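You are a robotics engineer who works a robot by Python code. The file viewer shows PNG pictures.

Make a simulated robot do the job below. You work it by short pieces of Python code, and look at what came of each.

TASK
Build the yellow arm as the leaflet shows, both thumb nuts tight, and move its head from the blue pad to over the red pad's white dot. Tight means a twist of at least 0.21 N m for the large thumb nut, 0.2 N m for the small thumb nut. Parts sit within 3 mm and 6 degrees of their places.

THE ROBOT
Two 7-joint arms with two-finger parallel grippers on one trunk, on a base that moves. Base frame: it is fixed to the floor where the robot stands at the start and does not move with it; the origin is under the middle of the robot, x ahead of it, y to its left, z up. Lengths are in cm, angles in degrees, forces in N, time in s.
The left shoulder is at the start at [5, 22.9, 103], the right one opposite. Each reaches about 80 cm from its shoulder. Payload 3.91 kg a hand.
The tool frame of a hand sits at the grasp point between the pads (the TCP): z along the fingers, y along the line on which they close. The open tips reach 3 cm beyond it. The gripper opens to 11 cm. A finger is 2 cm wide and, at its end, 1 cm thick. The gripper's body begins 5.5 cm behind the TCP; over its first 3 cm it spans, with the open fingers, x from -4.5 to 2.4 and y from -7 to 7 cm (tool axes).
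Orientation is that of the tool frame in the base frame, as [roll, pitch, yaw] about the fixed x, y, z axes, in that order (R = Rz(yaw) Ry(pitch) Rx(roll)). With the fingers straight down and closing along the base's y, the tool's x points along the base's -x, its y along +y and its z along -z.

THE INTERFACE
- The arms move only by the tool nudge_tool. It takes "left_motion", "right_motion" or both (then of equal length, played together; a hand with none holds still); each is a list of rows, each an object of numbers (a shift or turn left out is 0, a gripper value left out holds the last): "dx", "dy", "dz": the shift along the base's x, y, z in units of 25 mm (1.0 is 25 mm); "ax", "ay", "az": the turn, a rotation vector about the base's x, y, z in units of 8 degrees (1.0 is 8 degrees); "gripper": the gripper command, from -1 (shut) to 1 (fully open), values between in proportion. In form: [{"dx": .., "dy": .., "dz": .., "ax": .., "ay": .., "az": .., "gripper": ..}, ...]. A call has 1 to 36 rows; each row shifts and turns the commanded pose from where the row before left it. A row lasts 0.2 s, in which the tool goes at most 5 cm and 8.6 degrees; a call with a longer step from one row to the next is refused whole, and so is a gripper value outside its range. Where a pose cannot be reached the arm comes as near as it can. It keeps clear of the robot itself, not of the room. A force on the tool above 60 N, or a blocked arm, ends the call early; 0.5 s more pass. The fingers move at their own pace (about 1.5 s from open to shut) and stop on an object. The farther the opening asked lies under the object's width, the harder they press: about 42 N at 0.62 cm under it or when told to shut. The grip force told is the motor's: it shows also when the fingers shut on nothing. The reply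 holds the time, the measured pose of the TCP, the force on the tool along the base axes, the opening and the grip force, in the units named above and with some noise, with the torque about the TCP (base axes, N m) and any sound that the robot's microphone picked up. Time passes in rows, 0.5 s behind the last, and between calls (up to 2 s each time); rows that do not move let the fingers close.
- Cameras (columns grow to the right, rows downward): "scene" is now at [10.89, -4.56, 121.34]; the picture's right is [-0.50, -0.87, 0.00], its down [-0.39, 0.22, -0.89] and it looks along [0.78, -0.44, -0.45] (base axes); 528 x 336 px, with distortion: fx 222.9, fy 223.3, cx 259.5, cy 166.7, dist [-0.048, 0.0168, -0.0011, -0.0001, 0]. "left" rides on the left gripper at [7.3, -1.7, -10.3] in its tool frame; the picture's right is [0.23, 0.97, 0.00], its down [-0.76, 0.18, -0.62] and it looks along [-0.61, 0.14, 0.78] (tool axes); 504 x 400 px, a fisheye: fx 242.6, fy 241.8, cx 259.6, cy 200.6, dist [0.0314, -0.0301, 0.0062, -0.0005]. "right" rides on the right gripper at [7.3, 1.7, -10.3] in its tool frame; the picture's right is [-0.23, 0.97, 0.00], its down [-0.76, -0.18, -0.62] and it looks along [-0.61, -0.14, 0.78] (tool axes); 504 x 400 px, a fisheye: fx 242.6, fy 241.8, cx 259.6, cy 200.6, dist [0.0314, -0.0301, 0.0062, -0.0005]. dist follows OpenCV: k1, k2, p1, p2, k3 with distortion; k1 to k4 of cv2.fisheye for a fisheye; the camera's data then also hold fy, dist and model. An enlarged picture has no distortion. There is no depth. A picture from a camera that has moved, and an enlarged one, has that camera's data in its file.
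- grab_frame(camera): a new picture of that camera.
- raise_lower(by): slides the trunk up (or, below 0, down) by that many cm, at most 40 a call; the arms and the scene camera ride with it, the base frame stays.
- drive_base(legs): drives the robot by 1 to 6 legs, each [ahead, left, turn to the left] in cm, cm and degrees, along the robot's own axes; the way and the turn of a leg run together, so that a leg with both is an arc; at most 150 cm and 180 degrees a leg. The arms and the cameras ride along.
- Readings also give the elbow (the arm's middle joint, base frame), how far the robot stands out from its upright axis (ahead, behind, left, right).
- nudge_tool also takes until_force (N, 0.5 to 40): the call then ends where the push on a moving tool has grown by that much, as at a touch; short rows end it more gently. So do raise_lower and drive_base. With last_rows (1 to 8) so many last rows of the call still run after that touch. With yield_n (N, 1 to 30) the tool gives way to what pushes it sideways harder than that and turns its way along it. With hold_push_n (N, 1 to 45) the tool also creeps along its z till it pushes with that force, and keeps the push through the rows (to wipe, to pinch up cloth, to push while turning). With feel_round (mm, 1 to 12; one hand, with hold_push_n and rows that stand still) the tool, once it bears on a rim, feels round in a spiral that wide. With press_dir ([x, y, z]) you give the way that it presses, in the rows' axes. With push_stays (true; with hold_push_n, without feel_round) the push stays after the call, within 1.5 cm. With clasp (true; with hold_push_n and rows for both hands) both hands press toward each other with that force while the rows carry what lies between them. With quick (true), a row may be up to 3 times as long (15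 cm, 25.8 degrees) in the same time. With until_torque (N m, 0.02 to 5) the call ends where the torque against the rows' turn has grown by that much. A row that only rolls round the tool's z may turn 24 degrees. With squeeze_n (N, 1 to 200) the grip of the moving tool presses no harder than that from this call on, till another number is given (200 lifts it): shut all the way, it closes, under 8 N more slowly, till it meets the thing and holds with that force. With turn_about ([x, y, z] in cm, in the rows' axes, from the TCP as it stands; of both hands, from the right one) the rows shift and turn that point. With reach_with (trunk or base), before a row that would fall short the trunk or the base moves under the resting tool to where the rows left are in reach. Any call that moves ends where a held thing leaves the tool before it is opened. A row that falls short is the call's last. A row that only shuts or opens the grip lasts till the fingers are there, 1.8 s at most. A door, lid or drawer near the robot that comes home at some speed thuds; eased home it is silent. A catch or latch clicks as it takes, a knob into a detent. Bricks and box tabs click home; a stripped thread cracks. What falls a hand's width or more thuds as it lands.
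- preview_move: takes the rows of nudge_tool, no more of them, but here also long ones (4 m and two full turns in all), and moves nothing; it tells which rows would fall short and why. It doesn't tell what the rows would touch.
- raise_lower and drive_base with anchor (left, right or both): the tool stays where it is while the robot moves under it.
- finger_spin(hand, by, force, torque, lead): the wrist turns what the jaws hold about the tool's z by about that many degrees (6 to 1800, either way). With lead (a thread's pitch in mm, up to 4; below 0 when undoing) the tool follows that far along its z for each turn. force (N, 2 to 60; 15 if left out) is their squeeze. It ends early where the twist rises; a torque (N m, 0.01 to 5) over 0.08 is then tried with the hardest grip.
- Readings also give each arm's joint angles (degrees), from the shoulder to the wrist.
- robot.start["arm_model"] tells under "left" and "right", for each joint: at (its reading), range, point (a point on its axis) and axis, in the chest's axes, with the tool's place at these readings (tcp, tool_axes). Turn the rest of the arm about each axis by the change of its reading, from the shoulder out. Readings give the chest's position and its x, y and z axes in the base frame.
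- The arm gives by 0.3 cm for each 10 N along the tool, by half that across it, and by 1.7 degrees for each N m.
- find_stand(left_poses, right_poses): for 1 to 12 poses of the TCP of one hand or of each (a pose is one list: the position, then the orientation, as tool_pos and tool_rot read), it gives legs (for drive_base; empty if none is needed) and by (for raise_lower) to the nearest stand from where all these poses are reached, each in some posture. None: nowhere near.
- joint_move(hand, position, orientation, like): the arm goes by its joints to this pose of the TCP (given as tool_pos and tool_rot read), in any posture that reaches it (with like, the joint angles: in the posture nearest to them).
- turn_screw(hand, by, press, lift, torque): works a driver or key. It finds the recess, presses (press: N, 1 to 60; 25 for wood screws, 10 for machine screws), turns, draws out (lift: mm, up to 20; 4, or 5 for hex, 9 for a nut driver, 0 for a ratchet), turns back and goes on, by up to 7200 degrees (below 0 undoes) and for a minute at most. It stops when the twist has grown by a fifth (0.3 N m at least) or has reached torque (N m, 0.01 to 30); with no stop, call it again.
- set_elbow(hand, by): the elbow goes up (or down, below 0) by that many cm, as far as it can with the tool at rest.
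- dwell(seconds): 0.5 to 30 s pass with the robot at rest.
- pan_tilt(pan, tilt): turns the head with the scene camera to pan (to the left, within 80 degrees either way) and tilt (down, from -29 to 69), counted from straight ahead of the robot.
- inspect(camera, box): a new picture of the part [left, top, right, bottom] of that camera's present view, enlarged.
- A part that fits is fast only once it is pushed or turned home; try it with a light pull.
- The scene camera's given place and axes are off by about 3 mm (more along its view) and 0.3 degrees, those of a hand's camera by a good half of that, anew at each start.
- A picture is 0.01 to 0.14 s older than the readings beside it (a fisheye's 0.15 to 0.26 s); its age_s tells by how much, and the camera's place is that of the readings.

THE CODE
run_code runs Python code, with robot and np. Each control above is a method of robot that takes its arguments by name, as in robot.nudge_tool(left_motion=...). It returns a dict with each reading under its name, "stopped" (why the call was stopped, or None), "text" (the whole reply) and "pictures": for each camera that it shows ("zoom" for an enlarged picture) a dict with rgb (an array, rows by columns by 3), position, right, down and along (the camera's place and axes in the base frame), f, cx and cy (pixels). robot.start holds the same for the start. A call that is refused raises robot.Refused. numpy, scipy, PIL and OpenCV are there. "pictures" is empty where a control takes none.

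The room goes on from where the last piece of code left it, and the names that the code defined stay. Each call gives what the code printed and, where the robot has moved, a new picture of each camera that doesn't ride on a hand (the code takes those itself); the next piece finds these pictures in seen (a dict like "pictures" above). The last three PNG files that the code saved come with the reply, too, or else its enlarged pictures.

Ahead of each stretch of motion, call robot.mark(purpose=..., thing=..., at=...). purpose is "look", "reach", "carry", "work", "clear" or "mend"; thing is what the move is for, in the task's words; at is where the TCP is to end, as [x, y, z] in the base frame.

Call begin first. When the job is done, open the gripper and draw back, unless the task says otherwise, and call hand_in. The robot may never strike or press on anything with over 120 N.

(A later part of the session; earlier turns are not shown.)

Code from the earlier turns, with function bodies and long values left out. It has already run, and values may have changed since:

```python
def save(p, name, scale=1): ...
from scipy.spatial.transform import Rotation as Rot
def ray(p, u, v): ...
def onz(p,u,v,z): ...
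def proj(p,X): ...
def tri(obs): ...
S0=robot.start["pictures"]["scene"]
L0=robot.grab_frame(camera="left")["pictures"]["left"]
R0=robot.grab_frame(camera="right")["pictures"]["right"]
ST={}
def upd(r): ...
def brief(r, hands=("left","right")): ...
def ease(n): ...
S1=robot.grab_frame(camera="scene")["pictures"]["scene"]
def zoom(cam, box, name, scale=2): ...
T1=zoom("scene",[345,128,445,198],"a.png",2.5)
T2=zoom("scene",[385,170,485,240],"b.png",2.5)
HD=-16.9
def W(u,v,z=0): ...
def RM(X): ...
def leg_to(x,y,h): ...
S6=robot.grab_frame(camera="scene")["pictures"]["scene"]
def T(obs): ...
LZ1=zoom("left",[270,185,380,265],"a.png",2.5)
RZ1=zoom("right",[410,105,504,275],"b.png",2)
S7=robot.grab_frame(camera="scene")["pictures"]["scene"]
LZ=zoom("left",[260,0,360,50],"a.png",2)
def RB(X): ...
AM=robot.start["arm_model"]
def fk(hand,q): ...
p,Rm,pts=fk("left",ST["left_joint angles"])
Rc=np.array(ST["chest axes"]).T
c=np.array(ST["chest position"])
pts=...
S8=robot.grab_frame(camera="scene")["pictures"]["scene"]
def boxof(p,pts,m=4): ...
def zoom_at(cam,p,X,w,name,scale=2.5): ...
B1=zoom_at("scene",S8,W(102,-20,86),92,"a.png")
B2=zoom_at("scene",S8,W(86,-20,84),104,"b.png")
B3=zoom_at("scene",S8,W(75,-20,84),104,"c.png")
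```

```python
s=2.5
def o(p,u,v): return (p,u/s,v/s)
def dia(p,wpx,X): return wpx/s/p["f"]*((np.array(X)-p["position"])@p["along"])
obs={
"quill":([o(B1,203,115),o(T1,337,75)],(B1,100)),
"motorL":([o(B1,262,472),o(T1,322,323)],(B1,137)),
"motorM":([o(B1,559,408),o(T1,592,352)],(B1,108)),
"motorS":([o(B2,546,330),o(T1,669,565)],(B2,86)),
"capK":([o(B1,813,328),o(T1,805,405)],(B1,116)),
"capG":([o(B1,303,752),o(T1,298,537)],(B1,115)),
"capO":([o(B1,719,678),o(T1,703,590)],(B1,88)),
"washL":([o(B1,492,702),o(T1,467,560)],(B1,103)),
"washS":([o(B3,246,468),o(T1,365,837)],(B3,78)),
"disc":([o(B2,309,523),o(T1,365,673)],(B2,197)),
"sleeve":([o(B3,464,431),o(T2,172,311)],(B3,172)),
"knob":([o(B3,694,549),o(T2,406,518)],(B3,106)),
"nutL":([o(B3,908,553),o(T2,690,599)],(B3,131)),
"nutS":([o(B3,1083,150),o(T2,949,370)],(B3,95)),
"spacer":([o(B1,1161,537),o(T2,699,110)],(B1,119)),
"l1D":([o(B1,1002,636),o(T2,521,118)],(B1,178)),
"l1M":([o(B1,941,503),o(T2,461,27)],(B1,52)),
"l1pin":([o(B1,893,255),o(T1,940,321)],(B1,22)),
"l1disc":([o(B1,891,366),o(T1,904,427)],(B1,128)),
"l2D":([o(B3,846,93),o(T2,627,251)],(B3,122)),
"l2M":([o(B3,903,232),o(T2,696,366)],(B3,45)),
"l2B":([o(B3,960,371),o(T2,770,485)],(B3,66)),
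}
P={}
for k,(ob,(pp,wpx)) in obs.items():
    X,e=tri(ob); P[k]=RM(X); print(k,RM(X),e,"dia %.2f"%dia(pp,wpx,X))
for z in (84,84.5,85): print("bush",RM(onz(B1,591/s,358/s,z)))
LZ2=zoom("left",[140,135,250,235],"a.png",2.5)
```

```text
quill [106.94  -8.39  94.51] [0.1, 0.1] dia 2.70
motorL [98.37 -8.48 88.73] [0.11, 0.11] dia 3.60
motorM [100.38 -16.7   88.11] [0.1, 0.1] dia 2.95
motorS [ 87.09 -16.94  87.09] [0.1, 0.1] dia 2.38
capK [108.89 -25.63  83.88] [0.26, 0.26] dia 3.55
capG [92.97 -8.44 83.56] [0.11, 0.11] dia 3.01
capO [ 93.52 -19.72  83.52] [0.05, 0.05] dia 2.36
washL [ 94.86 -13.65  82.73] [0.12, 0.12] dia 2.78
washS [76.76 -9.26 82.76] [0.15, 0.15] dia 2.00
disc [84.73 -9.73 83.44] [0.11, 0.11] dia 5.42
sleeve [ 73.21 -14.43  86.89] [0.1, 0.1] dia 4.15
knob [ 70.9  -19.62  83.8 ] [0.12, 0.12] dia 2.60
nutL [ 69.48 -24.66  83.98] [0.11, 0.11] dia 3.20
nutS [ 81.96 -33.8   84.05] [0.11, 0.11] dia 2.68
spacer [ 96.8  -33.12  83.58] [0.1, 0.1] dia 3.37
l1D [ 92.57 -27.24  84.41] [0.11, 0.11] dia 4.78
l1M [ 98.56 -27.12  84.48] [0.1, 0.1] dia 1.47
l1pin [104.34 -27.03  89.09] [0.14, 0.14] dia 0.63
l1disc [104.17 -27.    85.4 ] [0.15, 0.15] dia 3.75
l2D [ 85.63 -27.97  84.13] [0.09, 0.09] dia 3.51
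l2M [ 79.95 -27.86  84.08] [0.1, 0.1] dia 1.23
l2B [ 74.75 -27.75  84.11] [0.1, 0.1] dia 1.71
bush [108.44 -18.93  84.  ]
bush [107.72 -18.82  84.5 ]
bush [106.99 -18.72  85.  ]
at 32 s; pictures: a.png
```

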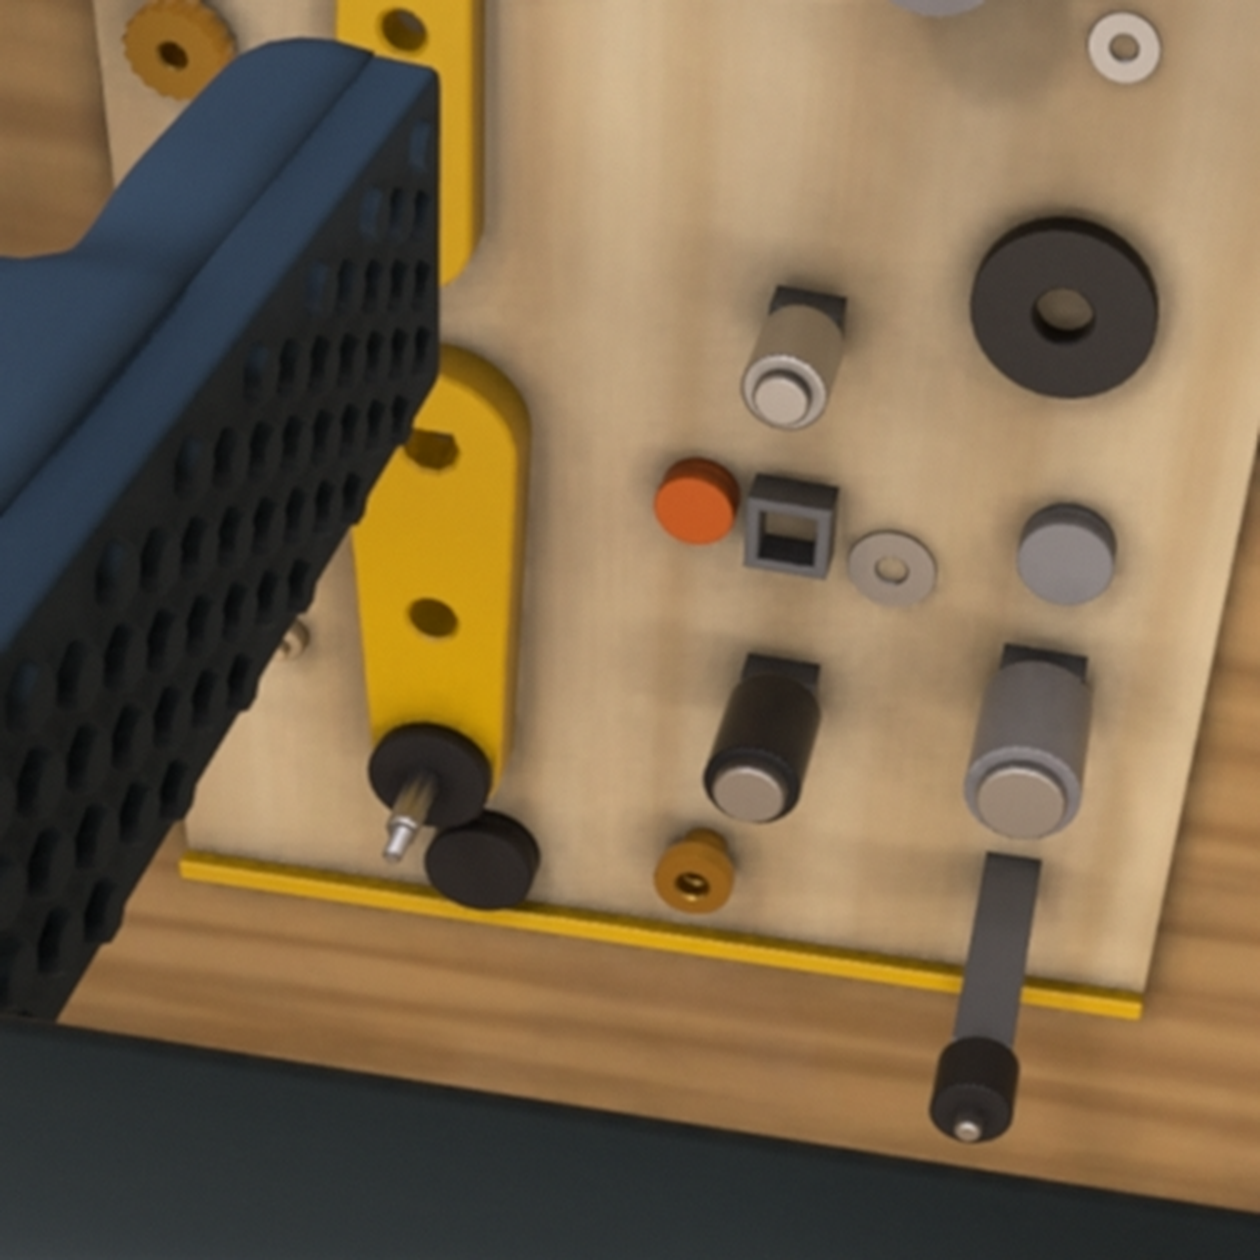

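```python
from scipy.optimize import least_squares
def Rdown(yaw_room):
    # fingers down; yaw_room = room azimuth of the tool's x (the camera's side)
    a=np.radians(yaw_room+HD); x=np.array([np.cos(a),np.sin(a),0]); z=np.array([0,0,-1.]); return np.column_stack([x,np.cross(z,x),z])
def ik(hand,stand,X,R,q0,elb_up=None,w=1e-3):
    u,v,h,zc=stand; a=np.radians(h+HD); Rc=np.array([[np.cos(a),-np.sin(a),0],[np.sin(a),np.cos(a),0],[0,0,1]]); c=W(u,v,zc)
    Xc=Rc.T@(X-c); Rl=Rc.T@R; rg=np.array(AM[hand]["range"])
    def f(q):
        p,Rm,pts=fk(hand,q)
        r=list(p-Xc)+list(20*Rot.from_matrix(Rm@Rl.T).as_rotvec())+list(w*(q-q0))
        if elb_up is not None: r.append(elb_up*(pts[3][2]-40))
        return r
    s_=least_squares(f,np.clip(q0,rg[:,0]+1,rg[:,1]-1),bounds=(rg[:,0],rg[:,1]))
    p,Rm,pts=fk(hand,s_.x)
    return s_.x, np.linalg.norm(p-Xc), np.array([RM(c+Rc@k) for k in pts])
q0=np.array(ST["left_joint angles"])
for stand in [(37.5,4,-45,122.6),(37.5,9,-60,122.6),(40,0,-30,122.6)]:
    print(stand); q=q0.copy()
    for name,X,yw in [("motorL",(98.4,-8.5,89),165),("via",(98,15,100),180),("socket",(96.5,42,89),200),("post",(107,39.3,91),200),("postHi",(107,39.3,103),200),("quill",(107,-8.4,95),165),("sleeve",(73,-14.4,87),150),("nutS",(82,-33.8,85.5),150),("motorM",(100.4,-16.7,88),165)]:
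        q,e,pts=ik("left",stand,W(*X),Rdown(yw),q,elb_up=0.01)
        print("  ",name,q.round(0),"err %.1f"%e,"elb",pts[3].round(0),"d %.1f"%np.linalg.norm(pts[5]-pts[1]))
```

```text
(37.5, 4, -45, 122.6)
   motorL [ 104.   38. -147.   76.  -61.   48. -128.] err 0.0 elb [ 88.  12. 127.] d 50.4
   via [ -29.  142.  -28.  103.  -25.   35. -158.] err 0.0 elb [ 81.  21. 143.] d 41.0
   socket [  -0.  111.  -72.   81.  -31.   35. -172.] err 0.0 elb [ 79.  37. 132.] d 49.0
   post [ -42.  106.  -26.   54.  -27.   52. -172.] err 0.0 elb [ 83.  33. 127.] d 56.1
   postHi [ -17.  118.  -47.   61.  -25.   61. -172.] err 0.0 elb [ 81.  33. 135.] d 54.7
   quill [ -66.  147.   18.   66.  -37.   49. -149.] err 1.9 elb [ 86.  11. 132.] d 53.4
   sleeve [-66. 147.  34. 121. -94.  34. -85.] err 6.0 elb [ 86.  10. 132.] d 33.7
   nutS [ -66.  147.   39.  103.  -78.   28. -107.] err 16.8 elb [ 86.  10. 132.] d 41.2
   motorM [ -66.  147.   23.   83.  -54.   34. -127.] err 6.8 elb [ 86.  11. 132.] d 48.3
(37.5, 9, -60, 122.6)
   motorL [ 108.   57. -147.   84.  -72.   51. -120.] err 0.0 elb [ 91.  14. 127.] d 48.0
   via [ -11.  136.  -49.  110.  -35.   33. -150.] err 0.0 elb [ 82.  23. 143.] d 38.3
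   socket [  36.  118. -112.   86.  -33.   31. -172.] err 0.0 elb [ 80.  37. 133.] d 47.2
   post [  22.  107.  -93.   63.  -27.   47. -172.] err 0.0 elb [ 85.  34. 129.] d 54.0
   postHi [  16.  122.  -84.   69.  -25.   57. -172.] err 0.0 elb [ 82.  33. 137.] d 52.5
   quill [ -63.  147.   -9.   64.   -8.   48. -163.] err 0.0 elb [ 87.   4. 132.] d 53.8
   sleeve [-66. 147.  27. 118. -93.  34. -75.] err 2.7 elb [ 86.   3. 132.] d 35.1
   nutS [ -66.  147.   31.   95.  -69.   30. -107.] err 11.9 elb [ 86.   3. 132.] d 44.3
   motorM [ -66.  147.    7.   77.  -33.   34. -136.] err 3.1 elb [ 87.   3. 131.] d 50.3
(40, 0, -30, 122.6)
   motorL [ 102.   20. -147.   71.  -53.   48. -134.] err 0.0 elb [ 86.  11. 127.] d 51.9
   via [ 129.   67. -147.  100.  -78.   69. -127.] err 0.0 elb [ 79.  36. 130.] d 42.4
   socket [ -40.  116.  -30.   78.  -29.   36. -172.] err 0.0 elb [ 78.  37. 131.] d 49.8
   post [ -66.  120.   -0.   53.  -26.   52. -172.] err 0.4 elb [ 82.  33. 127.] d 56.4
   postHi [ -43.  125.  -17.   56.  -24.   63. -172.] err 0.0 elb [ 80.  33. 134.] d 55.7
   quill [ -66.  147.   35.   78.  -58.   46. -139.] err 5.8 elb [ 85.  19. 132.] d 49.9
   sleeve [-66. 147.  39. 126. -97.  34. -93.] err 10.2 elb [ 85.  19. 132.] d 31.2
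   nutS [ -66.  147.   45.  112.  -85.   27. -108.] err 22.6 elb [ 85.  18. 132.] d 37.4
   motorM [ -66.  147.   35.   93.  -69.   33. -122.] err 11.5 elb [ 85.  19. 132.] d 44.8
at 32 s; pictures: none, as the robot has not moved
```

```python
def card_clear(pts):
    # least distance of upper arm / forearm axis to the leaflet's top edge, and elbow to left wall
    best=1e9
    for a,b in ((pts[1],pts[3]),(pts[3],pts[5])):
        for t in np.linspace(0,1,25):
            X=a+(b-a)*t; vv=np.clip(X[1],2.9,44.8)
            best=min(best,np.linalg.norm(X-[80.7,vv,108.1]))
    return best
pts_list=[("motorL",(98.4,-8.5,89),150),("via",(98,15,100),160),("socket",(96.5,42,89),170),("post",(107,39.3,91),170),("postHi",(107,39.3,103),170),("quill",(107,-8.4,95),150),("sleeve",(73,-14.4,87),150),("nutS",(82,-33.8,85.5),150),("motorM",(100.4,-16.7,88),150)]
for stand in [(37.5,4,-45,122.6),(40,4,-25,122.6),(44,5,0,122.6)]:
    print(stand)
    for name,X,yw in pts_list:
        out=[]
        for q0_ in ([135,30,-120,70,-50,70,-120],[-20,120,-30,70,-25,50,-140]):
            q,e,pts=ik("left",stand,W(*X),Rdown(yw),np.array(q0_,float),elb_up=0.001,w=3e-3)
            out.append("%s e%.1f elb%s clr %.1f"%(q.round(0),e,pts[3].round(0),card_clear(pts)))
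        print("  %7s"%name," | ".join(out))
```

```text
(37.5, 4, -45, 122.6)
   motorL [ 101.   41. -140.   76.  -67.   52. -141.] e0.0 elb[ 88.  13. 126.] clr 15.3 | [ -66.  147.   17.   84.  -49.   37. -148.] e1.9 elb[ 86.  11. 132.] clr 15.9
      via [ 122.   94. -126.  103.  -93.   86. -145.] e0.0 elb[ 79.  38. 121.] clr 13.0 | [ -22.  131.  -23.  103.  -48.   42. -161.] e0.0 elb[ 81.  27. 140.] clr 20.3
   socket [  89.  115. -117.   85.  -90.   62. -172.] e0.6 elb[ 70.  45. 122.] clr 7.0 | [  88.  114. -117.   85.  -89.   61. -172.] e0.6 elb[ 70.  45. 122.] clr 7.1
     post [ 112.   99. -132.   65.  -90.   68. -172.] e1.4 elb[ 77.  40. 120.] clr 10.0 | [ 109.   99. -130.   66.  -89.   68. -172.] e1.4 elb[ 77.  40. 120.] clr 10.2
   postHi [  80.  102.  -85.   70.  -90.   85. -172.] e1.4 elb[ 76.  42. 124.] clr 15.2 | [  77.  102.  -83.   70.  -89.   84. -172.] e1.4 elb[ 76.  42. 124.] clr 15.4
    quill [  99.   39. -133.   53.  -59.   66. -160.] e0.0 elb[ 88.  12. 125.] clr 16.5 | [ -66.  147.   18.   66.  -37.   49. -164.] e1.9 elb[ 86.  11. 132.] clr 20.8
   sleeve [ 102.   22. -138.  109.  -93.   45.  -81.] e0.0 elb[ 85.   3. 127.] clr 12.1 | [-66. 147.  34. 121. -94.  34. -85.] e6.0 elb[ 86.  10. 132.] clr 9.9
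     nutS [  84.   -4. -131.   38.  -59.   61. -129.] e0.0 elb[ 76.  -8. 118.] clr 14.6 | [ -66.  147.   39.  103.  -78.   28. -107.] e16.8 elb[ 86.  10. 132.] clr 14.8
   motorM [  91.   26. -133.   51.  -60.   59. -149.] e0.0 elb[ 86.   5. 122.] clr 13.6 | [ -66.  147.   23.   83.  -54.   34. -142.] e6.8 elb[ 86.  11. 132.] clr 16.8
(40, 4, -25, 122.6)
   motorL [  92.   11. -131.   55.  -62.   59. -149.] e0.0 elb[ 84.  14. 122.] clr 12.4 | [ -66.  147.   37.   96.  -72.   34. -137.] e10.8 elb[ 84.  26. 132.] clr 13.4
      via [ 121.   51. -142.   94.  -71.   63. -146.] e0.0 elb[ 81.  36. 132.] clr 19.1 | [ -48.  147.   11.   94.  -44.   46. -159.] e0.0 elb[ 80.  29. 139.] clr 20.1
   socket [ 115.   84. -146.   82.  -82.   60. -171.] e0.0 elb[ 71.  49. 123.] clr 7.9 | [ -49.  101.   12.   82.  -76.   54. -172.] e0.0 elb[ 72.  48. 125.] clr 9.1
     post [  73.   69.  -91.   59.  -89.   71. -172.] e0.9 elb[ 77.  43. 119.] clr 9.3 | [ -66.  118.   22.   67.  -61.   51. -172.] e1.8 elb[ 79.  41. 127.] clr 14.9
   postHi [  94.   73.  -97.   63.  -89.   87. -172.] e0.7 elb[ 77.  44. 123.] clr 14.8 | [ -66.  109.   53.   64.  -79.   80. -172.] e0.8 elb[ 77.  44. 126.] clr 17.4
    quill [  83.    1. -101.   14.  -81.   80. -172.] e0.4 elb[ 82.   9. 119.] clr 10.5 | [ -66.  147.   41.   84.  -65.   41. -149.] e10.4 elb[ 84.  26. 132.] clr 19.3
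   sleeve [ 101.   -6. -135.   93.  -77.   44.  -96.] e0.0 elb[ 80.   6. 127.] clr 12.0 | [-66. 147.  44. 125. -94.  32. -98.] e14.6 elb[ 84.  26. 132.] clr 6.4
     nutS [  69.  -23.  -90.   27. -106.   69. -133.] e2.9 elb[ 72.  -1. 113.] clr 10.7 | [ -66.  147.   49.  114.  -87.   25. -110.] e28.4 elb[ 84.  26. 132.] clr 8.9
   motorM [  77.  -12. -127.    8.  -58.   71. -166.] e0.8 elb[ 77.   3. 115.] clr 6.1 | [ -66.  147.   40.   97.  -74.   30. -134.] e16.8 elb[ 84.  26. 132.] clr 13.7
(44, 5, 0, 122.6)
   motorL [  73.  -23.  -91.   24. -102.   75. -162.] e1.4 elb[ 76.  14. 115.] clr 4.8 | [ -66.  147.   50.  112.  -84.   28. -137.] e24.6 elb[ 74.  43. 132.] clr 10.3
      via [ 108.   15. -128.   75.  -62.   65. -152.] e0.0 elb[ 78.  34. 131.] clr 18.2 | [ -66.  147.   53.   97.  -72.   53. -146.] e5.7 elb[ 74.  43. 132.] clr 16.7
   socket [  99.   43. -137.   72.  -68.   54. -171.] e0.0 elb[ 72.  48. 125.] clr 9.0 | [ -66.  147.   15.   82.  -50.   36. -172.] e2.0 elb[ 74.  44. 132.] clr 10.5
     post [  81.   32.  -99.   45.  -90.   72. -172.] e1.4 elb[ 76.  43. 118.] clr 8.2 | [ -66.  147.   23.   75.  -52.   38. -172.] e6.7 elb[ 74.  44. 132.] clr 14.6
   postHi [  91.   35.  -94.   49.  -90.   86. -172.] e1.1 elb[ 76.  44. 123.] clr 14.6 | [ -66.  147.   39.   63.  -57.   63. -172.] e2.7 elb[ 74.  44. 132.] clr 20.6
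    quill [  81.  -23.  -91.   17.  -96.   71. -170.] e4.4 elb[ 76.  14. 118.] clr 9.2 | [ -66.  147.   55.  104.  -79.   30. -145.] e25.0 elb[ 74.  43. 132.] clr 14.8
   sleeve [  76.  -23. -110.   73.  -98.   72. -110.] e0.0 elb[ 76.  14. 115.] clr 6.9 | [ -66.  147.   52.  135.  -97.   27. -111.] e26.0 elb[ 74.  43. 132.] clr 11.2
     nutS [  58.  -23.  -90.   58. -124.   60. -128.] e10.9 elb[ 72.  14. 108.] clr 6.2 | [ -66.  147.   57.  128.  -93.   21. -115.] e42.7 elb[ 74.  43. 133.] clr 11.5
   motorM [  72.  -23.  -90.   30. -106.   65. -155.] e5.7 elb[ 75.  14. 114.] clr 3.8 | [ -66.  147.   52.  113.  -85.   25. -135.] e31.6 elb[ 74.  43. 132.] clr 10.9
at 32 s; pictures: none, as the robot has not moved
```

```python
pts_list=[("motorL",(98.4,-8.5,89),0),("via",(98,15,100),0),("socket",(96.5,42,89),-45),("post",(107,39.3,91),-45),("postHi",(107,39.3,103),-45),("blue",(90,35,101),-45),("quill",(107,-8.4,95),0),("sleeve",(73,-14.4,87),0),("nutS",(82,-33.8,85.5),0),("motorM",(100.4,-16.7,88),0)]
for stand in [(37.5,4,-45,122.6),(37.5,4,-45,127.5),(39,0,-30,122.6),(41,3,-30,127.5),(44,5,0,122.6)]:
    print(stand)
    for name,X,yw in pts_list:
        out=[]
        for q0_,eu in (([135,30,-120,70,-50,70,0],0.0005),([135,30,-120,70,-50,70,0],0.01)):
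            q,e,pts=ik("left",stand,W(*X),Rdown(yw),np.array(q0_,float),elb_up=eu,w=3e-3)
            out.append("%s e%.1f elb%s clr %.1f"%(q.round(0),e,pts[3].round(0),card_clear(pts)))
        print("  %7s"%name," | ".join(out))
```

```text
5. 121.] clr 6.6 | [  69.  111. -109.   81.  -74.   54.  -36.] e0.0 elb[ 72.  44. 125.] clr 9.0
     post [ 112.   94. -138.   54.  -75.   68.  -42.] e0.0 elb[ 79.  39. 121.] clr 11.3 | [ 104.   94. -132.   54.  -73.   67.  -42.] e0.0 elb[ 79.  39. 121.] clr 11.6
   postHi [ 117.  100. -110.   61.  -97.   94.  -39.] e0.0 elb[ 77.  41. 120.] clr 12.5 | [ 99.  99. -97.  61. -92.  90. -39.] e0.0 elb[ 77.  41. 122.] clr 13.8
     blue [ 99. 129. -98. 111. -95.  91. -17.] e0.0 elb[ 62.  47. 120.] clr 11.8 | [ 55. 129. -83. 112. -76.  63. -19.] e0.0 elb[ 65.  45. 133.] clr 14.8
    quill [ 103.   36. -144.   53.  -50.   63.   47.] e0.0 elb[ 87.  11. 127.] clr 17.5 | [ 104.   34. -147.   53.  -47.   62.   46.] e0.0 elb[ 87.  10. 127.] clr 17.8
   sleeve [  99.   25. -134.  109.  -96.   50.  129.] e0.0 elb[ 86.   5. 126.] clr 11.0 | [ 108.   14. -147.  109.  -87.   36.  129.] e0.0 elb[ 83.   0. 130.] clr 14.2
     nutS [  86.   -6. -139.   38.  -50.   59.   79.] e0.0 elb[ 75.  -8. 119.] clr 15.7 | [  87.   -8. -147.   38.  -41.   57.   77.] e0.0 elb[ 75.  -9. 120.] clr 16.6
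   motorM [  94.   23. -143.   51.  -49.   55.   58.] e0.0 elb[ 86.   4. 123.] clr 14.4 | [  95.   22. -147.   51.  -45.   54.   56.] e0.0 elb[ 85.   3. 123.] clr 14.7
(37.5, 4, -45, 127.5)
   motorL [  97.   35. -147.   71.  -59.   44.   65.] e0.0 elb[ 88.  10. 129.] clr 16.1 | [  97.   35. -147.   71.  -59.   44.   65.] e0.0 elb[ 88.  10. 129.] clr 16.1
      via [ 119.   92. -133.  102.  -94.   76.   56.] e0.0 elb[ 80.  38. 127.] clr 16.7 | [ 115.   92. -129.  102.  -94.   76.   56.] e0.0 elb[ 80.  38. 127.] clr 16.8
   socket [  96.  110. -132.   76.  -82.   54.  -36.] e0.0 elb[ 72.  44. 125.] clr 9.0 | [  76.  105. -123.   76.  -71.   47.  -38.] e0.0 elb[ 74.  43. 128.] clr 10.5
     post [  95.   84. -147.   48.  -49.   55.  -50.] e0.0 elb[ 82.  35. 126.] clr 15.9 | [  95.   84. -147.   48.  -49.   55.  -50.] e0.0 elb[ 82.  35. 126.] clr 15.9
   postHi [ 114.   99. -118.   59.  -91.   84.  -39.] e0.0 elb[ 77.  40. 125.] clr 16.7 | [  97.   98. -107.   59.  -86.   81.  -39.] e0.0 elb[ 77.  40. 127.] clr 17.7
     blue [  95.  128. -106.  110.  -97.   80.  -17.] e0.0 elb[ 63.  47. 126.] clr 13.5 | [ 57. 124. -91. 110. -81.  57. -17.] e0.0 elb[ 67.  45. 136.] clr 15.1
    quill [  95.   34. -142.   48.  -50.   59.   46.] e0.0 elb[ 87.   9. 128.] clr 20.0 | [  96.   32. -147.   48.  -44.   58.   44.] e0.0 elb[ 87.   9. 129.] clr 20.4
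   sleeve [  88.   26. -129.  103. -104.   52.  128.] e0.0 elb[ 86.   5. 125.] clr 10.7 | [  99.   13. -147.  103.  -93.   35.  132.] e0.0 elb[ 83.  -0. 131.] clr 14.6
     nutS [  74.  -10. -135.   21.  -54.   61.   73.] e0.0 elb[ 73.  -9. 118.] clr 16.9 | [  76.  -12. -145.   21.  -44.   60.   72.] e0.0 elb[ 72.  -9. 118.] clr 17.5
   motorM [  85.   21. -140.   43.  -49.   54.   55.] e0.0 elb[ 85.   3. 124.] clr 14.7 | [  87.   19. -147.   43.  -42.   52.   53.] e0.0 elb[ 85.   2. 124.] clr 15.1
(39, 0, -30, 122.6)
   motorL [ 102.   19. -147.   68.  -52.   49.   58.] e0.0 elb[ 85.  11. 127.] clr 14.5 | [ 102.   19. -147.   68.  -52.   49.   58.] e0.0 elb[ 85.  11. 127.] clr 14.5
      via [ 129.   66. -147.   97.  -77.   68.   51.] e0.0 elb[ 79.  36. 130.] clr 18.0 | [ 129.   66. -147.   97.  -77.   68.   51.] e0.0 elb[ 79.  36. 130.] clr 18.0
   socket [ 110.   96. -136.   76.  -85.   65.  -35.] e0.0 elb[ 69.  45. 121.] clr 6.6 | [ 100.   95. -127.   76.  -84.   63.  -35.] e0.0 elb[ 70.  45. 121.] clr 6.9
     post [  96.   69. -138.   44.  -55.   63.  -49.] e0.0 elb[ 80.  36. 122.] clr 12.6 | [  99.   67. -147.   44.  -49.   62.  -51.] e0.0 elb[ 80.  35. 123.] clr 13.3
   postHi [ 124.   74. -143.   52.  -70.   80.  -43.] e0.0 elb[ 77.  38. 127.] clr 17.8 | [ 125.   73. -147.   52.  -68.   79.  -44.] e0.0 elb[ 77.  38. 127.] clr 18.1
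     blue [ 111.  110. -109.  107.  -97.   93.  -17.] e0.0 elb[ 63.  47. 119.] clr 11.5 | [ 78. 109. -86. 107. -88.  81. -17.] e0.0 elb[ 63.  47. 124.] clr 13.3
    quill [  95.   17. -136.   39.  -50.   68.   41.] e0.0 elb[ 85.   9. 124.] clr 15.6 | [  98.   15. -147.   39.  -39.   66.   39.] e0.0 elb[ 84.   8. 125.] clr 16.5
   sleeve [ 102.    7. -136.  105.  -89.   44.  122.] e0.0 elb[ 83.   4. 127.] clr 12.1 | [ 110.   -3. -147.  105.  -77.   31.  120.] e0.0 elb[ 79.   0. 132.] clr 15.0
     nutS [  78.  -23. -134.   22.  -56.   66.   71.] e0.0 elb[ 72.  -8. 116.] clr 15.8 | [  79.  -23. -135.   22.  -54.   66.   72.] e0.0 elb[ 72.  -8. 116.] clr 15.9
   motorM [  88.    6. -137.   38.  -51.   62.   52.] e0.0 elb[ 83.   4. 120.] clr 11.2 | [  90.    4. -147.   38.  -39.   59.   49.] e0.0 elb[ 82.   3. 121.] clr 12.0
(41, 3, -30, 127.5)
   motorL [  94.   13. -147.   62.  -52.   46.   61.] e0.0 elb[ 86.  10. 128.] clr 15.4 | [  94.   13. -147.   62.  -51.   46.   61.] e0.0 elb[ 86.  10. 128.] clr 15.4
      via [ 120.   61. -147.  100.  -79.   59.   58.] e0.0 elb[ 83.  36. 134.] clr 19.9 | [ 120.   61. -147.  100.  -79.   59.   58.] e0.0 elb[ 83.  36. 134.] clr 19.9
   socket [ 108.   92. -145.   80.  -83.   53.  -29.] e0.0 elb[ 73.  47. 126.] clr 9.5 | [ 104.   92. -142.   80.  -83.   52.  -29.] e0.0 elb[ 73.  47. 126.] clr 9.5
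     post [  92.   69. -140.   53.  -55.   55.  -43.] e0.0 elb[ 82.  39. 126.] clr 16.0 | [  95.   67. -147.   53.  -51.   53.  -44.] e0.0 elb[ 82.  38. 127.] clr 16.5
   postHi [ 122.   77. -145.   64.  -73.   73.  -35.] e0.0 elb[ 78.  43. 130.] clr 20.7 | [ 124.   77. -147.   64.  -72.   72.  -35.] e0.0 elb[ 78.  42. 131.] clr 20.9
     blue [ 107.  110. -116.  113.  -99.   83.  -10.] e0.0 elb[ 64.  50. 124.] clr 13.2 | [ 78. 107. -95. 113. -93.  73.  -9.] e0.0 elb[ 66.  50. 129.] clr 14.4
    quill [  89.   12. -135.   35.  -51.   65.   44.] e0.0 elb[ 86.  10. 125.] clr 17.7 | [  91.   10. -147.   35.  -38.   62.   41.] e0.0 elb[ 86.   9. 126.] clr 18.3
   sleeve [  92.    2. -134.   96.  -93.   46.  124.] e0.0 elb[ 83.   4. 127.] clr 11.8 | [ 101.   -9. -147.   96.  -79.   31.  123.] e0.0 elb[ 80.   0. 131.] clr 14.9
     nutS [  65.  -23.  -92.   18. -106.   66.   74.] e1.8 elb[ 71.  -4. 116.] clr 13.8 | [  65.  -23.  -92.   18. -106.   66.   74.] e1.8 elb[ 71.  -4. 116.] clr 13.8
   motorM [  77.   -2. -133.   20.  -54.   64.   49.] e0.0 elb[ 81.   3. 119.] clr 10.2 | [  78.   -4. -142.   21.  -44.   63.   48.] e0.0 elb[ 81.   3. 120.] clr 10.6
(44, 5, 0, 122.6)
   motorL [  73.  -23.  -91.   24. -102.   75.   48.] e1.4 elb[ 76.  14. 115.] clr 4.8 | [  74.  -23.  -91.   24. -101.   75.   48.] e1.4 elb[ 76.  14. 115.] clr 4.8
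      via [ 113.   10. -138.   75.  -51.   59.   44.] e0.0 elb[ 78.  32. 133.] clr 18.9 | [ 117.    5. -147.   75.  -40.   54.   38.] e0.0 elb[ 77.  30. 135.] clr 19.3
   socket [ 100.   43. -139.   72.  -66.   53.  -27.] e0.0 elb[ 73.  48. 125.] clr 9.2 | [ 103.   39. -147.   72.  -59.   50.  -29.] e0.0 elb[ 73.  47. 127.] clr 9.8
     post [  85.   21. -127.   25.  -55.   70.  -45.] e0.0 elb[ 78.  37. 119.] clr 9.7 | [  87.   19. -138.   25.  -45.   69.  -47.] e0.0 elb[ 79.  37. 120.] clr 10.2
   postHi [ 101.   26. -129.   37.  -56.   79.  -41.] e0.0 elb[ 77.  40. 127.] clr 17.9 | [ 104.   23. -143.   37.  -43.   75.  -43.] e0.0 elb[ 78.  39. 128.] clr 19.0
     blue [ 124.   48. -143.  102.  -71.   62.   -7.] e0.0 elb[ 68.  50. 134.] clr 15.0 | [ 127.   45. -147.  102.  -68.   59.   -8.] e0.0 elb[ 68.  49. 135.] clr 15.1
    quill [ 81. -23. -91.  17. -96.  71.  40.] e4.4 elb[ 76.  14. 118.] clr 9.2 | [ 81. -23. -91.  17. -96.  71.  40.] e4.4 elb[ 76.  14. 118.] clr 9.2
   sleeve [  76.  -23. -110.   73.  -98.   72.  100.] e0.0 elb[ 76.  14. 115.] clr 6.9 | [  76.  -23. -110.   73.  -98.   72.  100.] e0.0 elb[ 76.  14. 115.] clr 6.9
     nutS [  58.  -23.  -90.   57. -124.   60.   82.] e10.9 elb[ 72.  14. 108.] clr 6.2 | [  58.  -23.  -90.   57. -123.   60.   82.] e10.9 elb[ 72.  14. 108.] clr 6.2
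   motorM [  72.  -23.  -90.   30. -106.   65.   55.] e5.7 elb[ 75.  14. 114.] clr 3.8 | [  72.  -23.  -90.   30. -106.   65.   55.] e5.7 elb[ 75.  14. 114.] clr 3.8
at 32 s; pictures: none, as the robot has not moved
```

```python
robot.mark(purpose="reach", thing="large grey motor", at=list(W(98.4,-8.5,100)))
r=upd(robot.raise_lower(by=5)); brief(r); print(ST["chest position"],ST["trunk travel left (down, up)"],ST["stands out"])
L2=robot.grab_frame(camera="left")["pictures"]["left"]
LZ=zoom("left",[260,0,360,50],"a.png",2)
```

```text
t 33.2 stopped: None
  left [52.95, -23.47, 143.21] [179.9, -0.1, 162.6] F [-0.1, 0.5, -0.2] M [0.02, 0.01, -0.04] w 11.01 g 0.1
     j [137.7, 4.3, -94.8, 62.5, -45.9, 109.8, -115.7] elb [47.49, 3.94, 151.01]
  right [42.78, -44.1, 116.97] [179.9, 0.0, 162.6] F [0.0, 0.7, -0.3] M [-0.01, -0.01, 0.02] w 11.0 g 0.1
     j [-64.3, 118.0, 77.2, 124.5, -74.5, 91.6, -118.6] elb [19.53, -63.67, 134.55]
[15.58, -10.54, 127.81] [-49.9, 0.4] [44.0, 29.5, 29.6, 55.7]
at 33 s; pictures: scene, a.png
```

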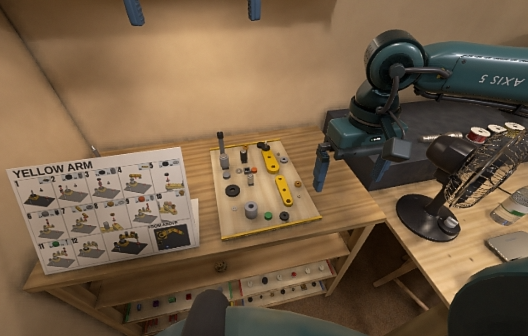

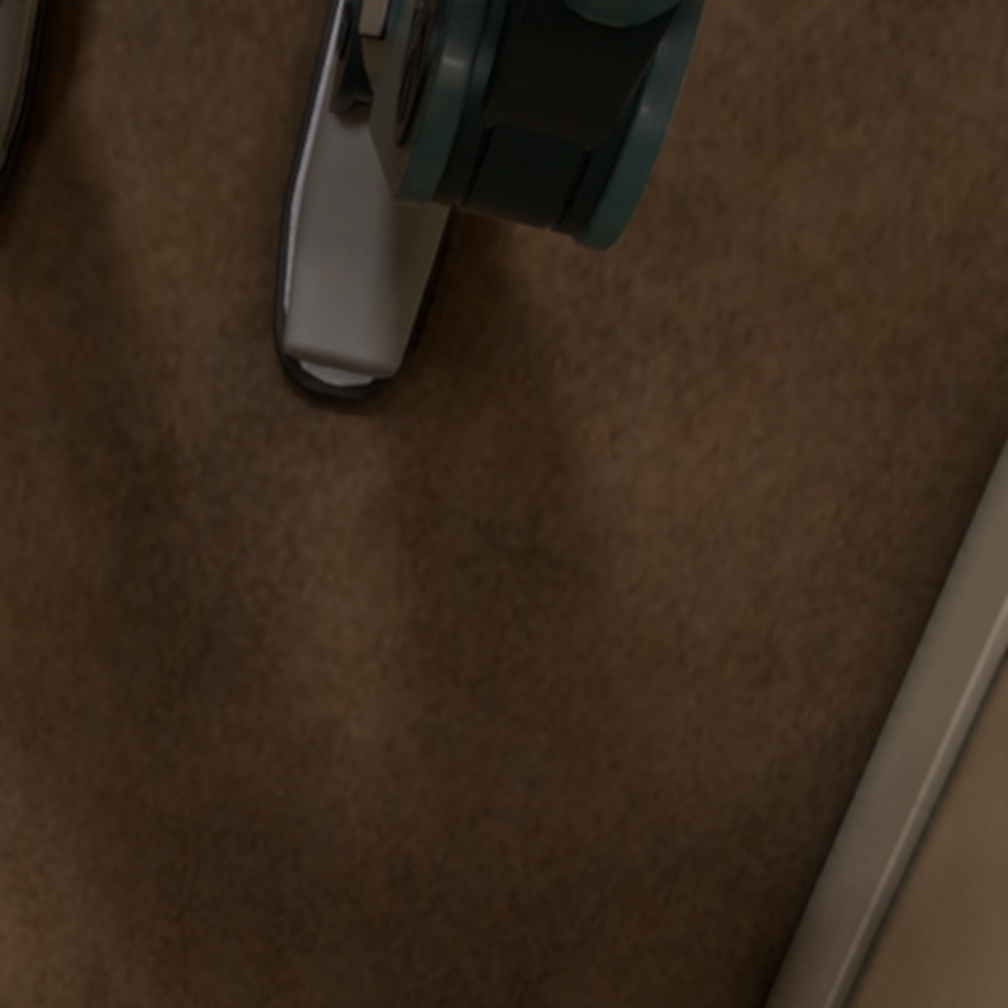

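```python
print("knee", RB(onz(LZ,410/2,203/2,48)), RB(onz(LZ,605/2,250/2,48)))
def stand():
    x,y,h=ST["robot x, y, heading"]; m=RM([x,y,0]); return np.array([m[0],m[1],h-HD,ST["chest position"][2]])
def drive(u,v,h,**k):
    t=W(u,v); leg=leg_to(t[0],t[1],h+HD); r=upd(robot.drive_base(legs=[leg],**k)); print("leg",np.round(leg,1),"stand",stand(),r["stopped"]); return r
r=drive(39,0,-45); brief(r)
r=upd(robot.pan_tilt(pan=35,tilt=48))
S9=robot.grab_frame(camera="scene")["pictures"]["scene"]; save(S9,"scene.png",2)
L3=robot.grab_frame(camera="left")["pictures"]["left"]; save(L3,"left.png",2)
```

```text
knee [10.79 10.07 48.  ] [10.19 18.5  48.  ]
leg [ 17.4  13.8 -44.5] stand [ 34.37   0.66 -35.6  127.99] stopped in leg 1: the robot was blocked (the scanner: something stands in the base's way); the commanded pose is now the measured one
t 39.6 stopped: stopped in leg 1: the robot was blocked (the scanner: something stands in the base's way); the commanded pose is now the measured one
  left [56.13, -41.34, 143.27] [180.0, 0.0, 127.6] F [0.3, -0.1, -0.8] M [-0.01, 0.03, 0.01] w 11.01 g 0.0
     j [137.7, 4.3, -94.8, 62.4, -45.9, 109.8, -115.7] elb [67.26, -16.12, 150.61]
  right [35.92, -52.57, 116.91] [179.9, 0.0, 127.4] F [-0.2, -0.2, -0.3] M [0.01, -0.03, 0.02] w 11.0 g 0.1
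     j [-64.3, 118.1, 77.3, 124.4, -74.5, 91.7, -118.6] elb [5.79, -55.0, 134.42]
  >> stops so far: 1
  >> stopped in leg 1: the robot was blocked (the scanner: something stands in the base's way); the commanded pose is now the measured one
at 41 s; pictures: scene, scene.png, left.png
```

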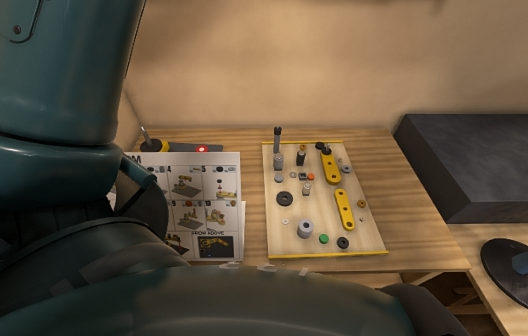

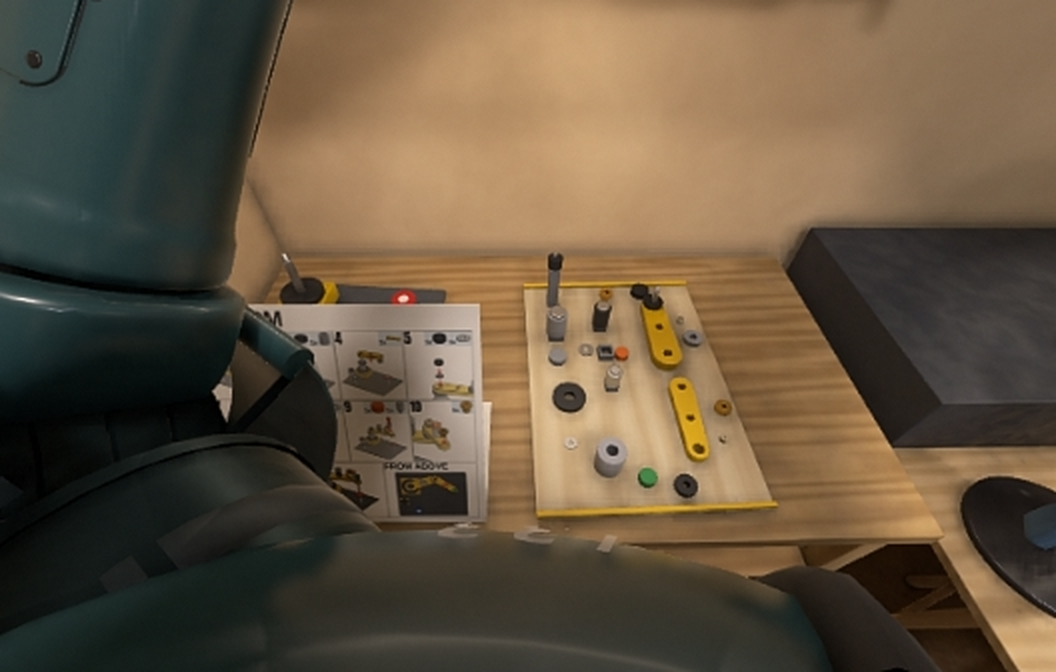

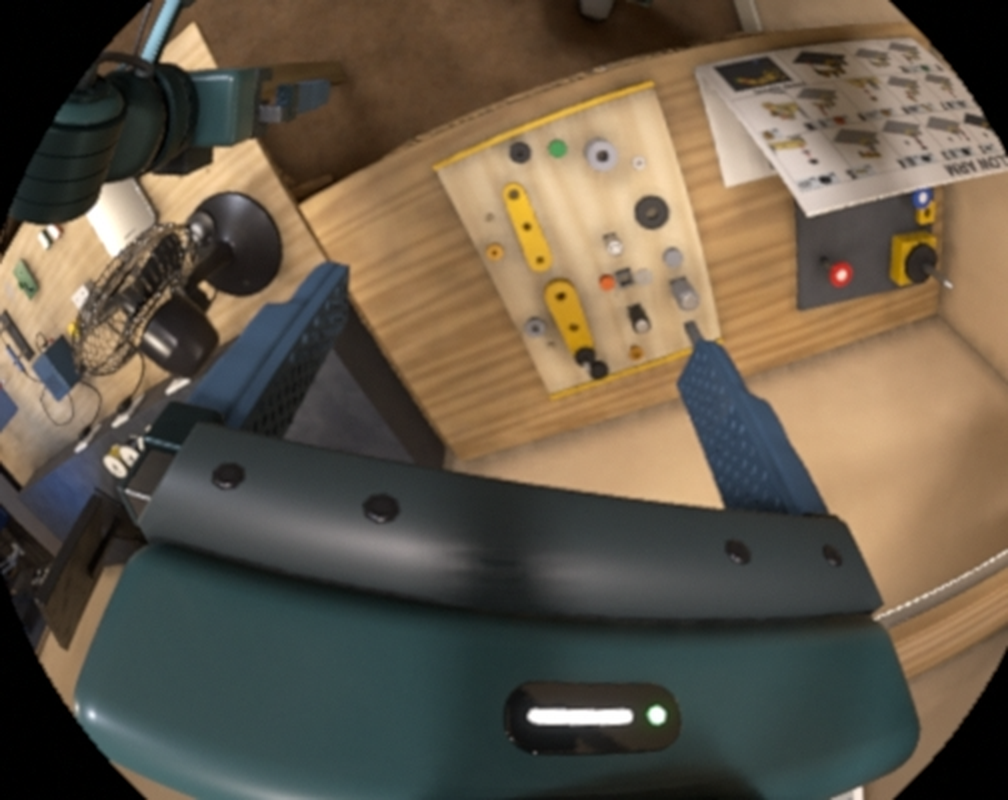

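```python
LZ3=zoom("left",[390,85,490,165],"a.png",2.5)
C1=zoom("scene",[128,112,228,175],"b.png",2.5)
C2=zoom_at("scene",S9,W(101,-20,86),104,"c.png")
# left wall and back wall from the corner line
def plane(p,a,b):
    o_,d1=ray(p,*a); _,d2=ray(p,*b); n=np.cross(d1,d2); return n/np.linalg.norm(n),o_
A=[];b=[]
for p,a1,a2 in [(S6,(131,20),(165,147)),(S1,(248.5,45),(248.5,100)),(S9,(124,90),(140,127))]:
    n,o_=plane(p,a1,a2); A.append(n[:2]); b.append(n@o_-n[2]*110)
xy=np.linalg.lstsq(np.array(A),np.array(b),rcond=None)[0]; print("corner",RM([*xy,110]))
print("floor line L2", RM(onz(LZ,1005/2,445/2,0)), RM(onz(LZ,765/2,1000/2,0)))
```

```text
corner [126.95  52.09 110.  ]
floor line L2 [20.96 50.81  0.  ] [51.59 50.4   0.  ]
at 41 s; pictures: a.png, b.png, c.png
```

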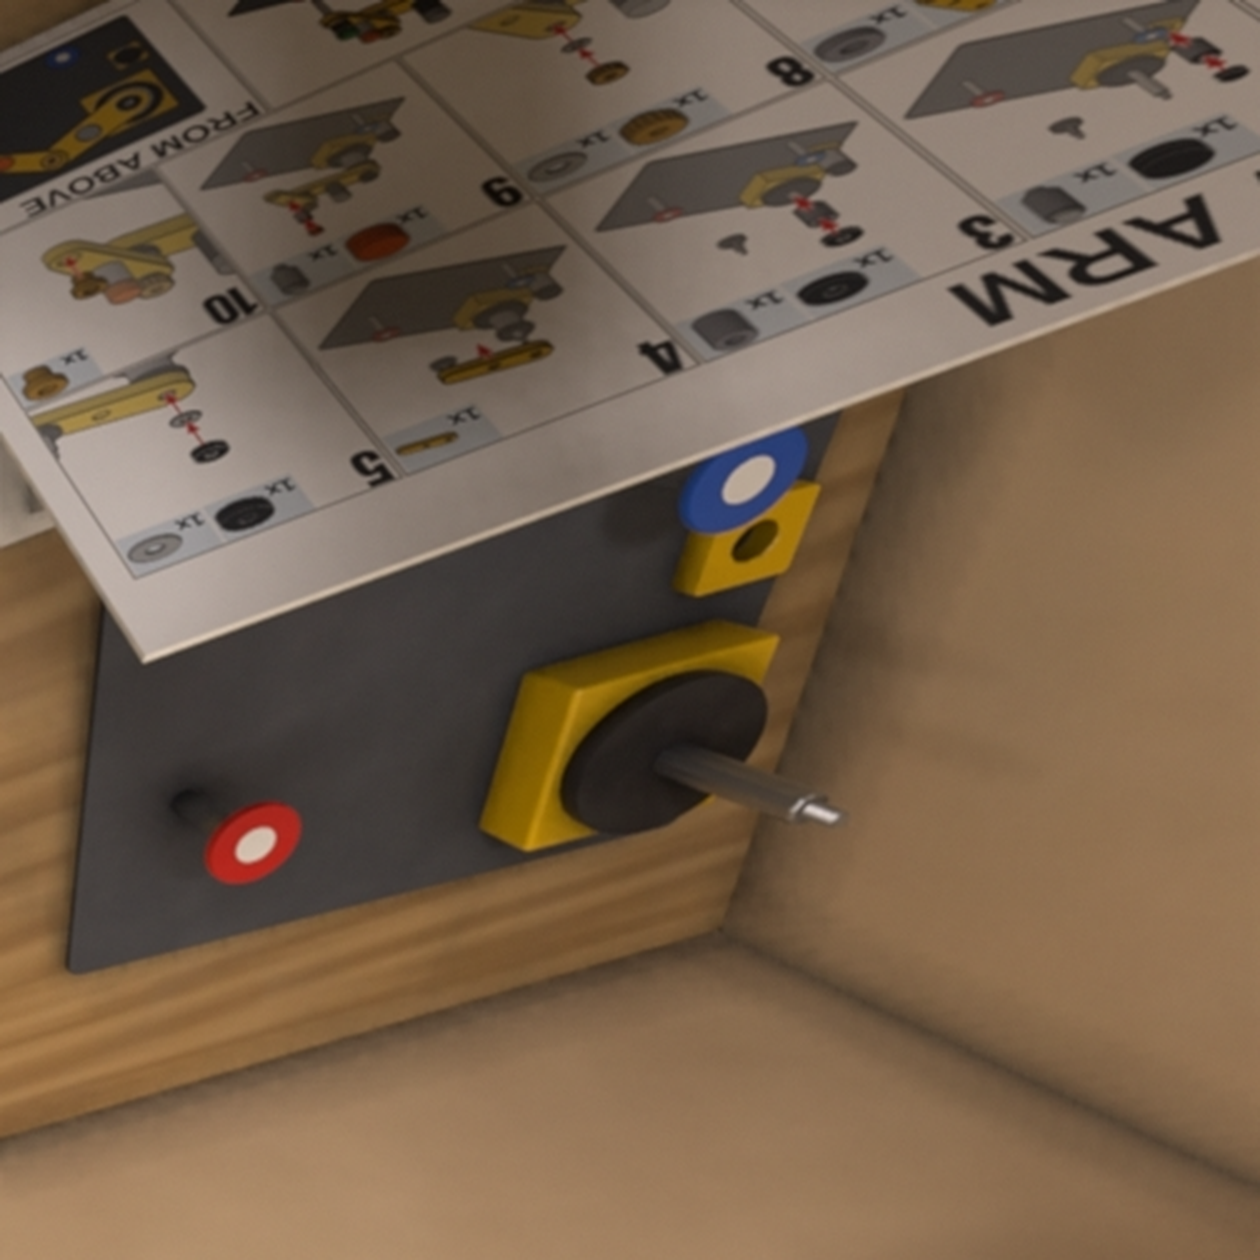

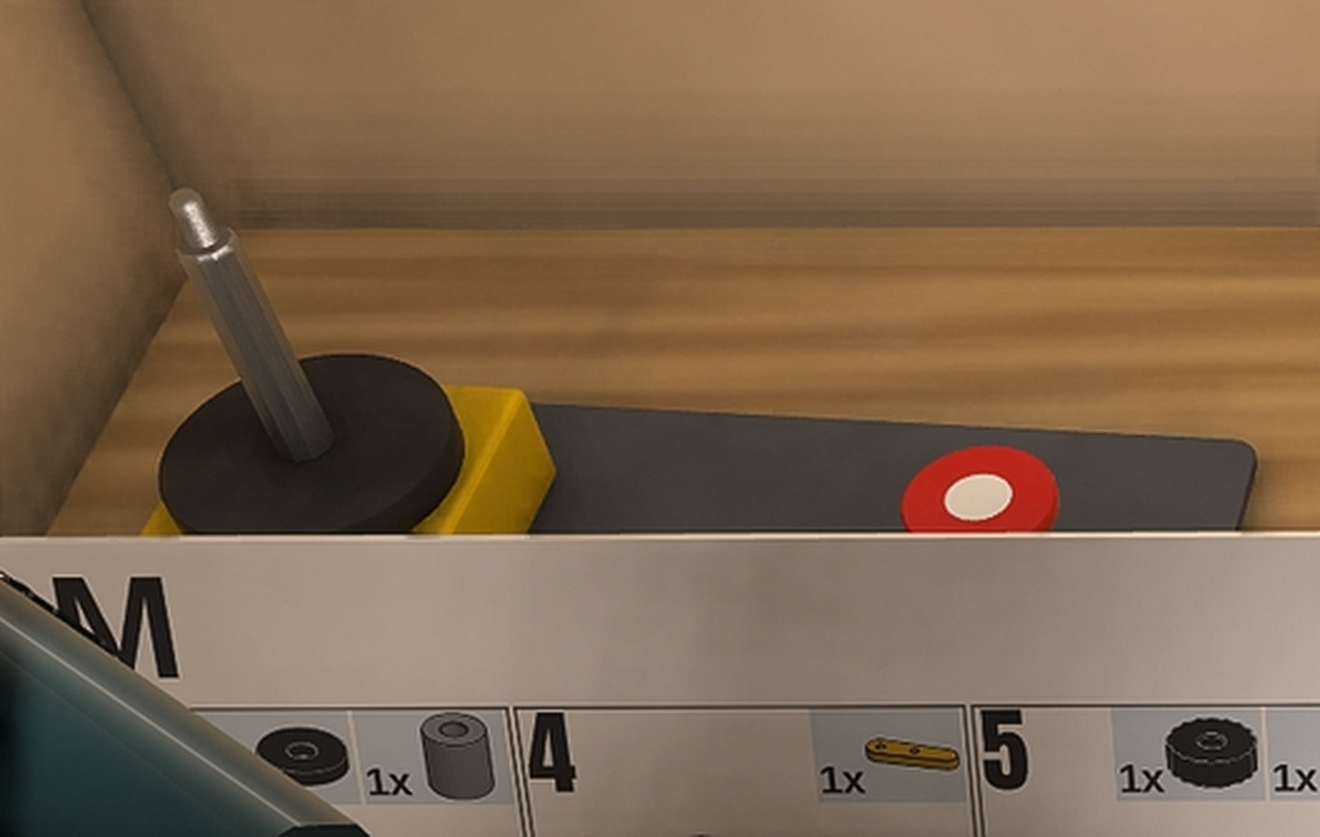

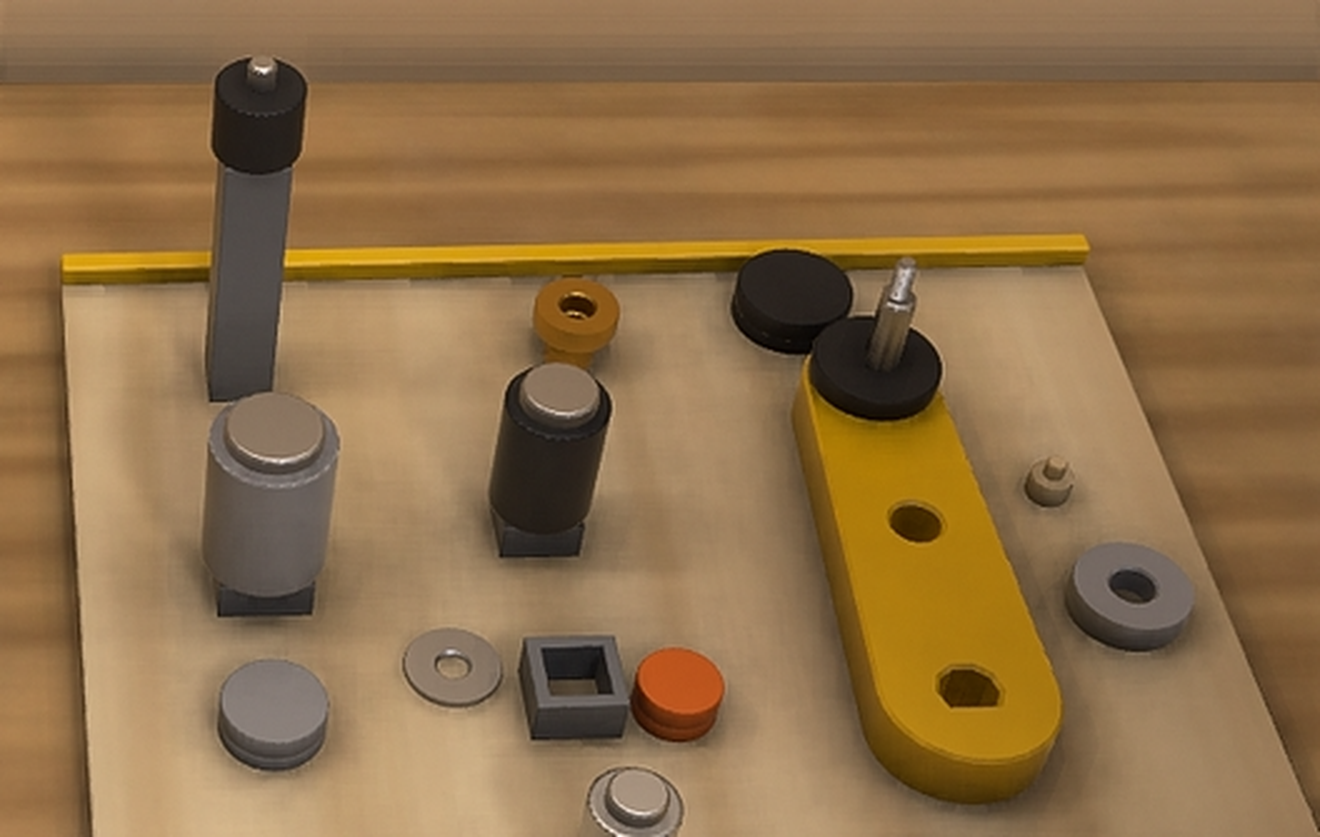

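```python
print("post tip", T([o(LZ3,836,817),o(C1,185,197),o(LZ1,931,897)]))
print("post foot", T([o(LZ3,672,760),o(C1,302,440),o(LZ1,853,705)]))
print("post shoulder", T([o(LZ3,806,809),o(C1,205,244),o(LZ1,919,862)]))
print("red", T([o(LZ3,256,845),o(C1,978,497),o(LZ1,360,564),(RZ1,413/2,780/2)]))
print("blue", RM(onz(LZ3,748/s,480/s,88.6)))
for z in (83.3,83.8,84.3): print("socket", RM(onz(LZ3,755/s,540/s,z)))
print("bush", T([o(C2,576,305),o(B1,591,358),o(LZ2,692,882)]))
print("capK", T([o(C2,794,287),o(B1,813,328),o(LZ2,480,866)]))
print("motorL", T([o(C2,275,427),o(B1,262,472),o(LZ2,1021,802),o(T1,322,323)]))
C3=zoom_at("scene",S9,W(86,-20,84),120,"a.png")
C4=zoom_at("scene",S9,W(74,-20,84),124,"b.png")
```

```text
post tip (array([105.96,  38.65,  96.04]), [0.07, 0.19, 0.15])
post foot (array([106.54,  39.16,  86.9 ]), [0.14, 0.22, 0.09])
post shoulder (array([106.46,  39.12,  94.12]), [0.12, 0.25, 0.13])
red (array([102.05,  18.7 ,  88.78]), [0.16, 0.31, 0.16, 0.14])
blue [92.23 37.69 88.6 ]
socket [98.15 43.51 83.3 ]
socket [97.87 43.06 83.8 ]
socket [97.59 42.6  84.3 ]
bush (array([108.2 , -18.9 ,  84.11]), [0.12, 0.05, 0.07])
capK (array([110.25, -26.27,  82.81]), [0.06, 0.06, 0.06])
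motorL (array([98.59, -8.52, 88.61]), [0.17, 0.1, 0.15, 0.13])
at 41 s; pictures: a.png, b.png
```

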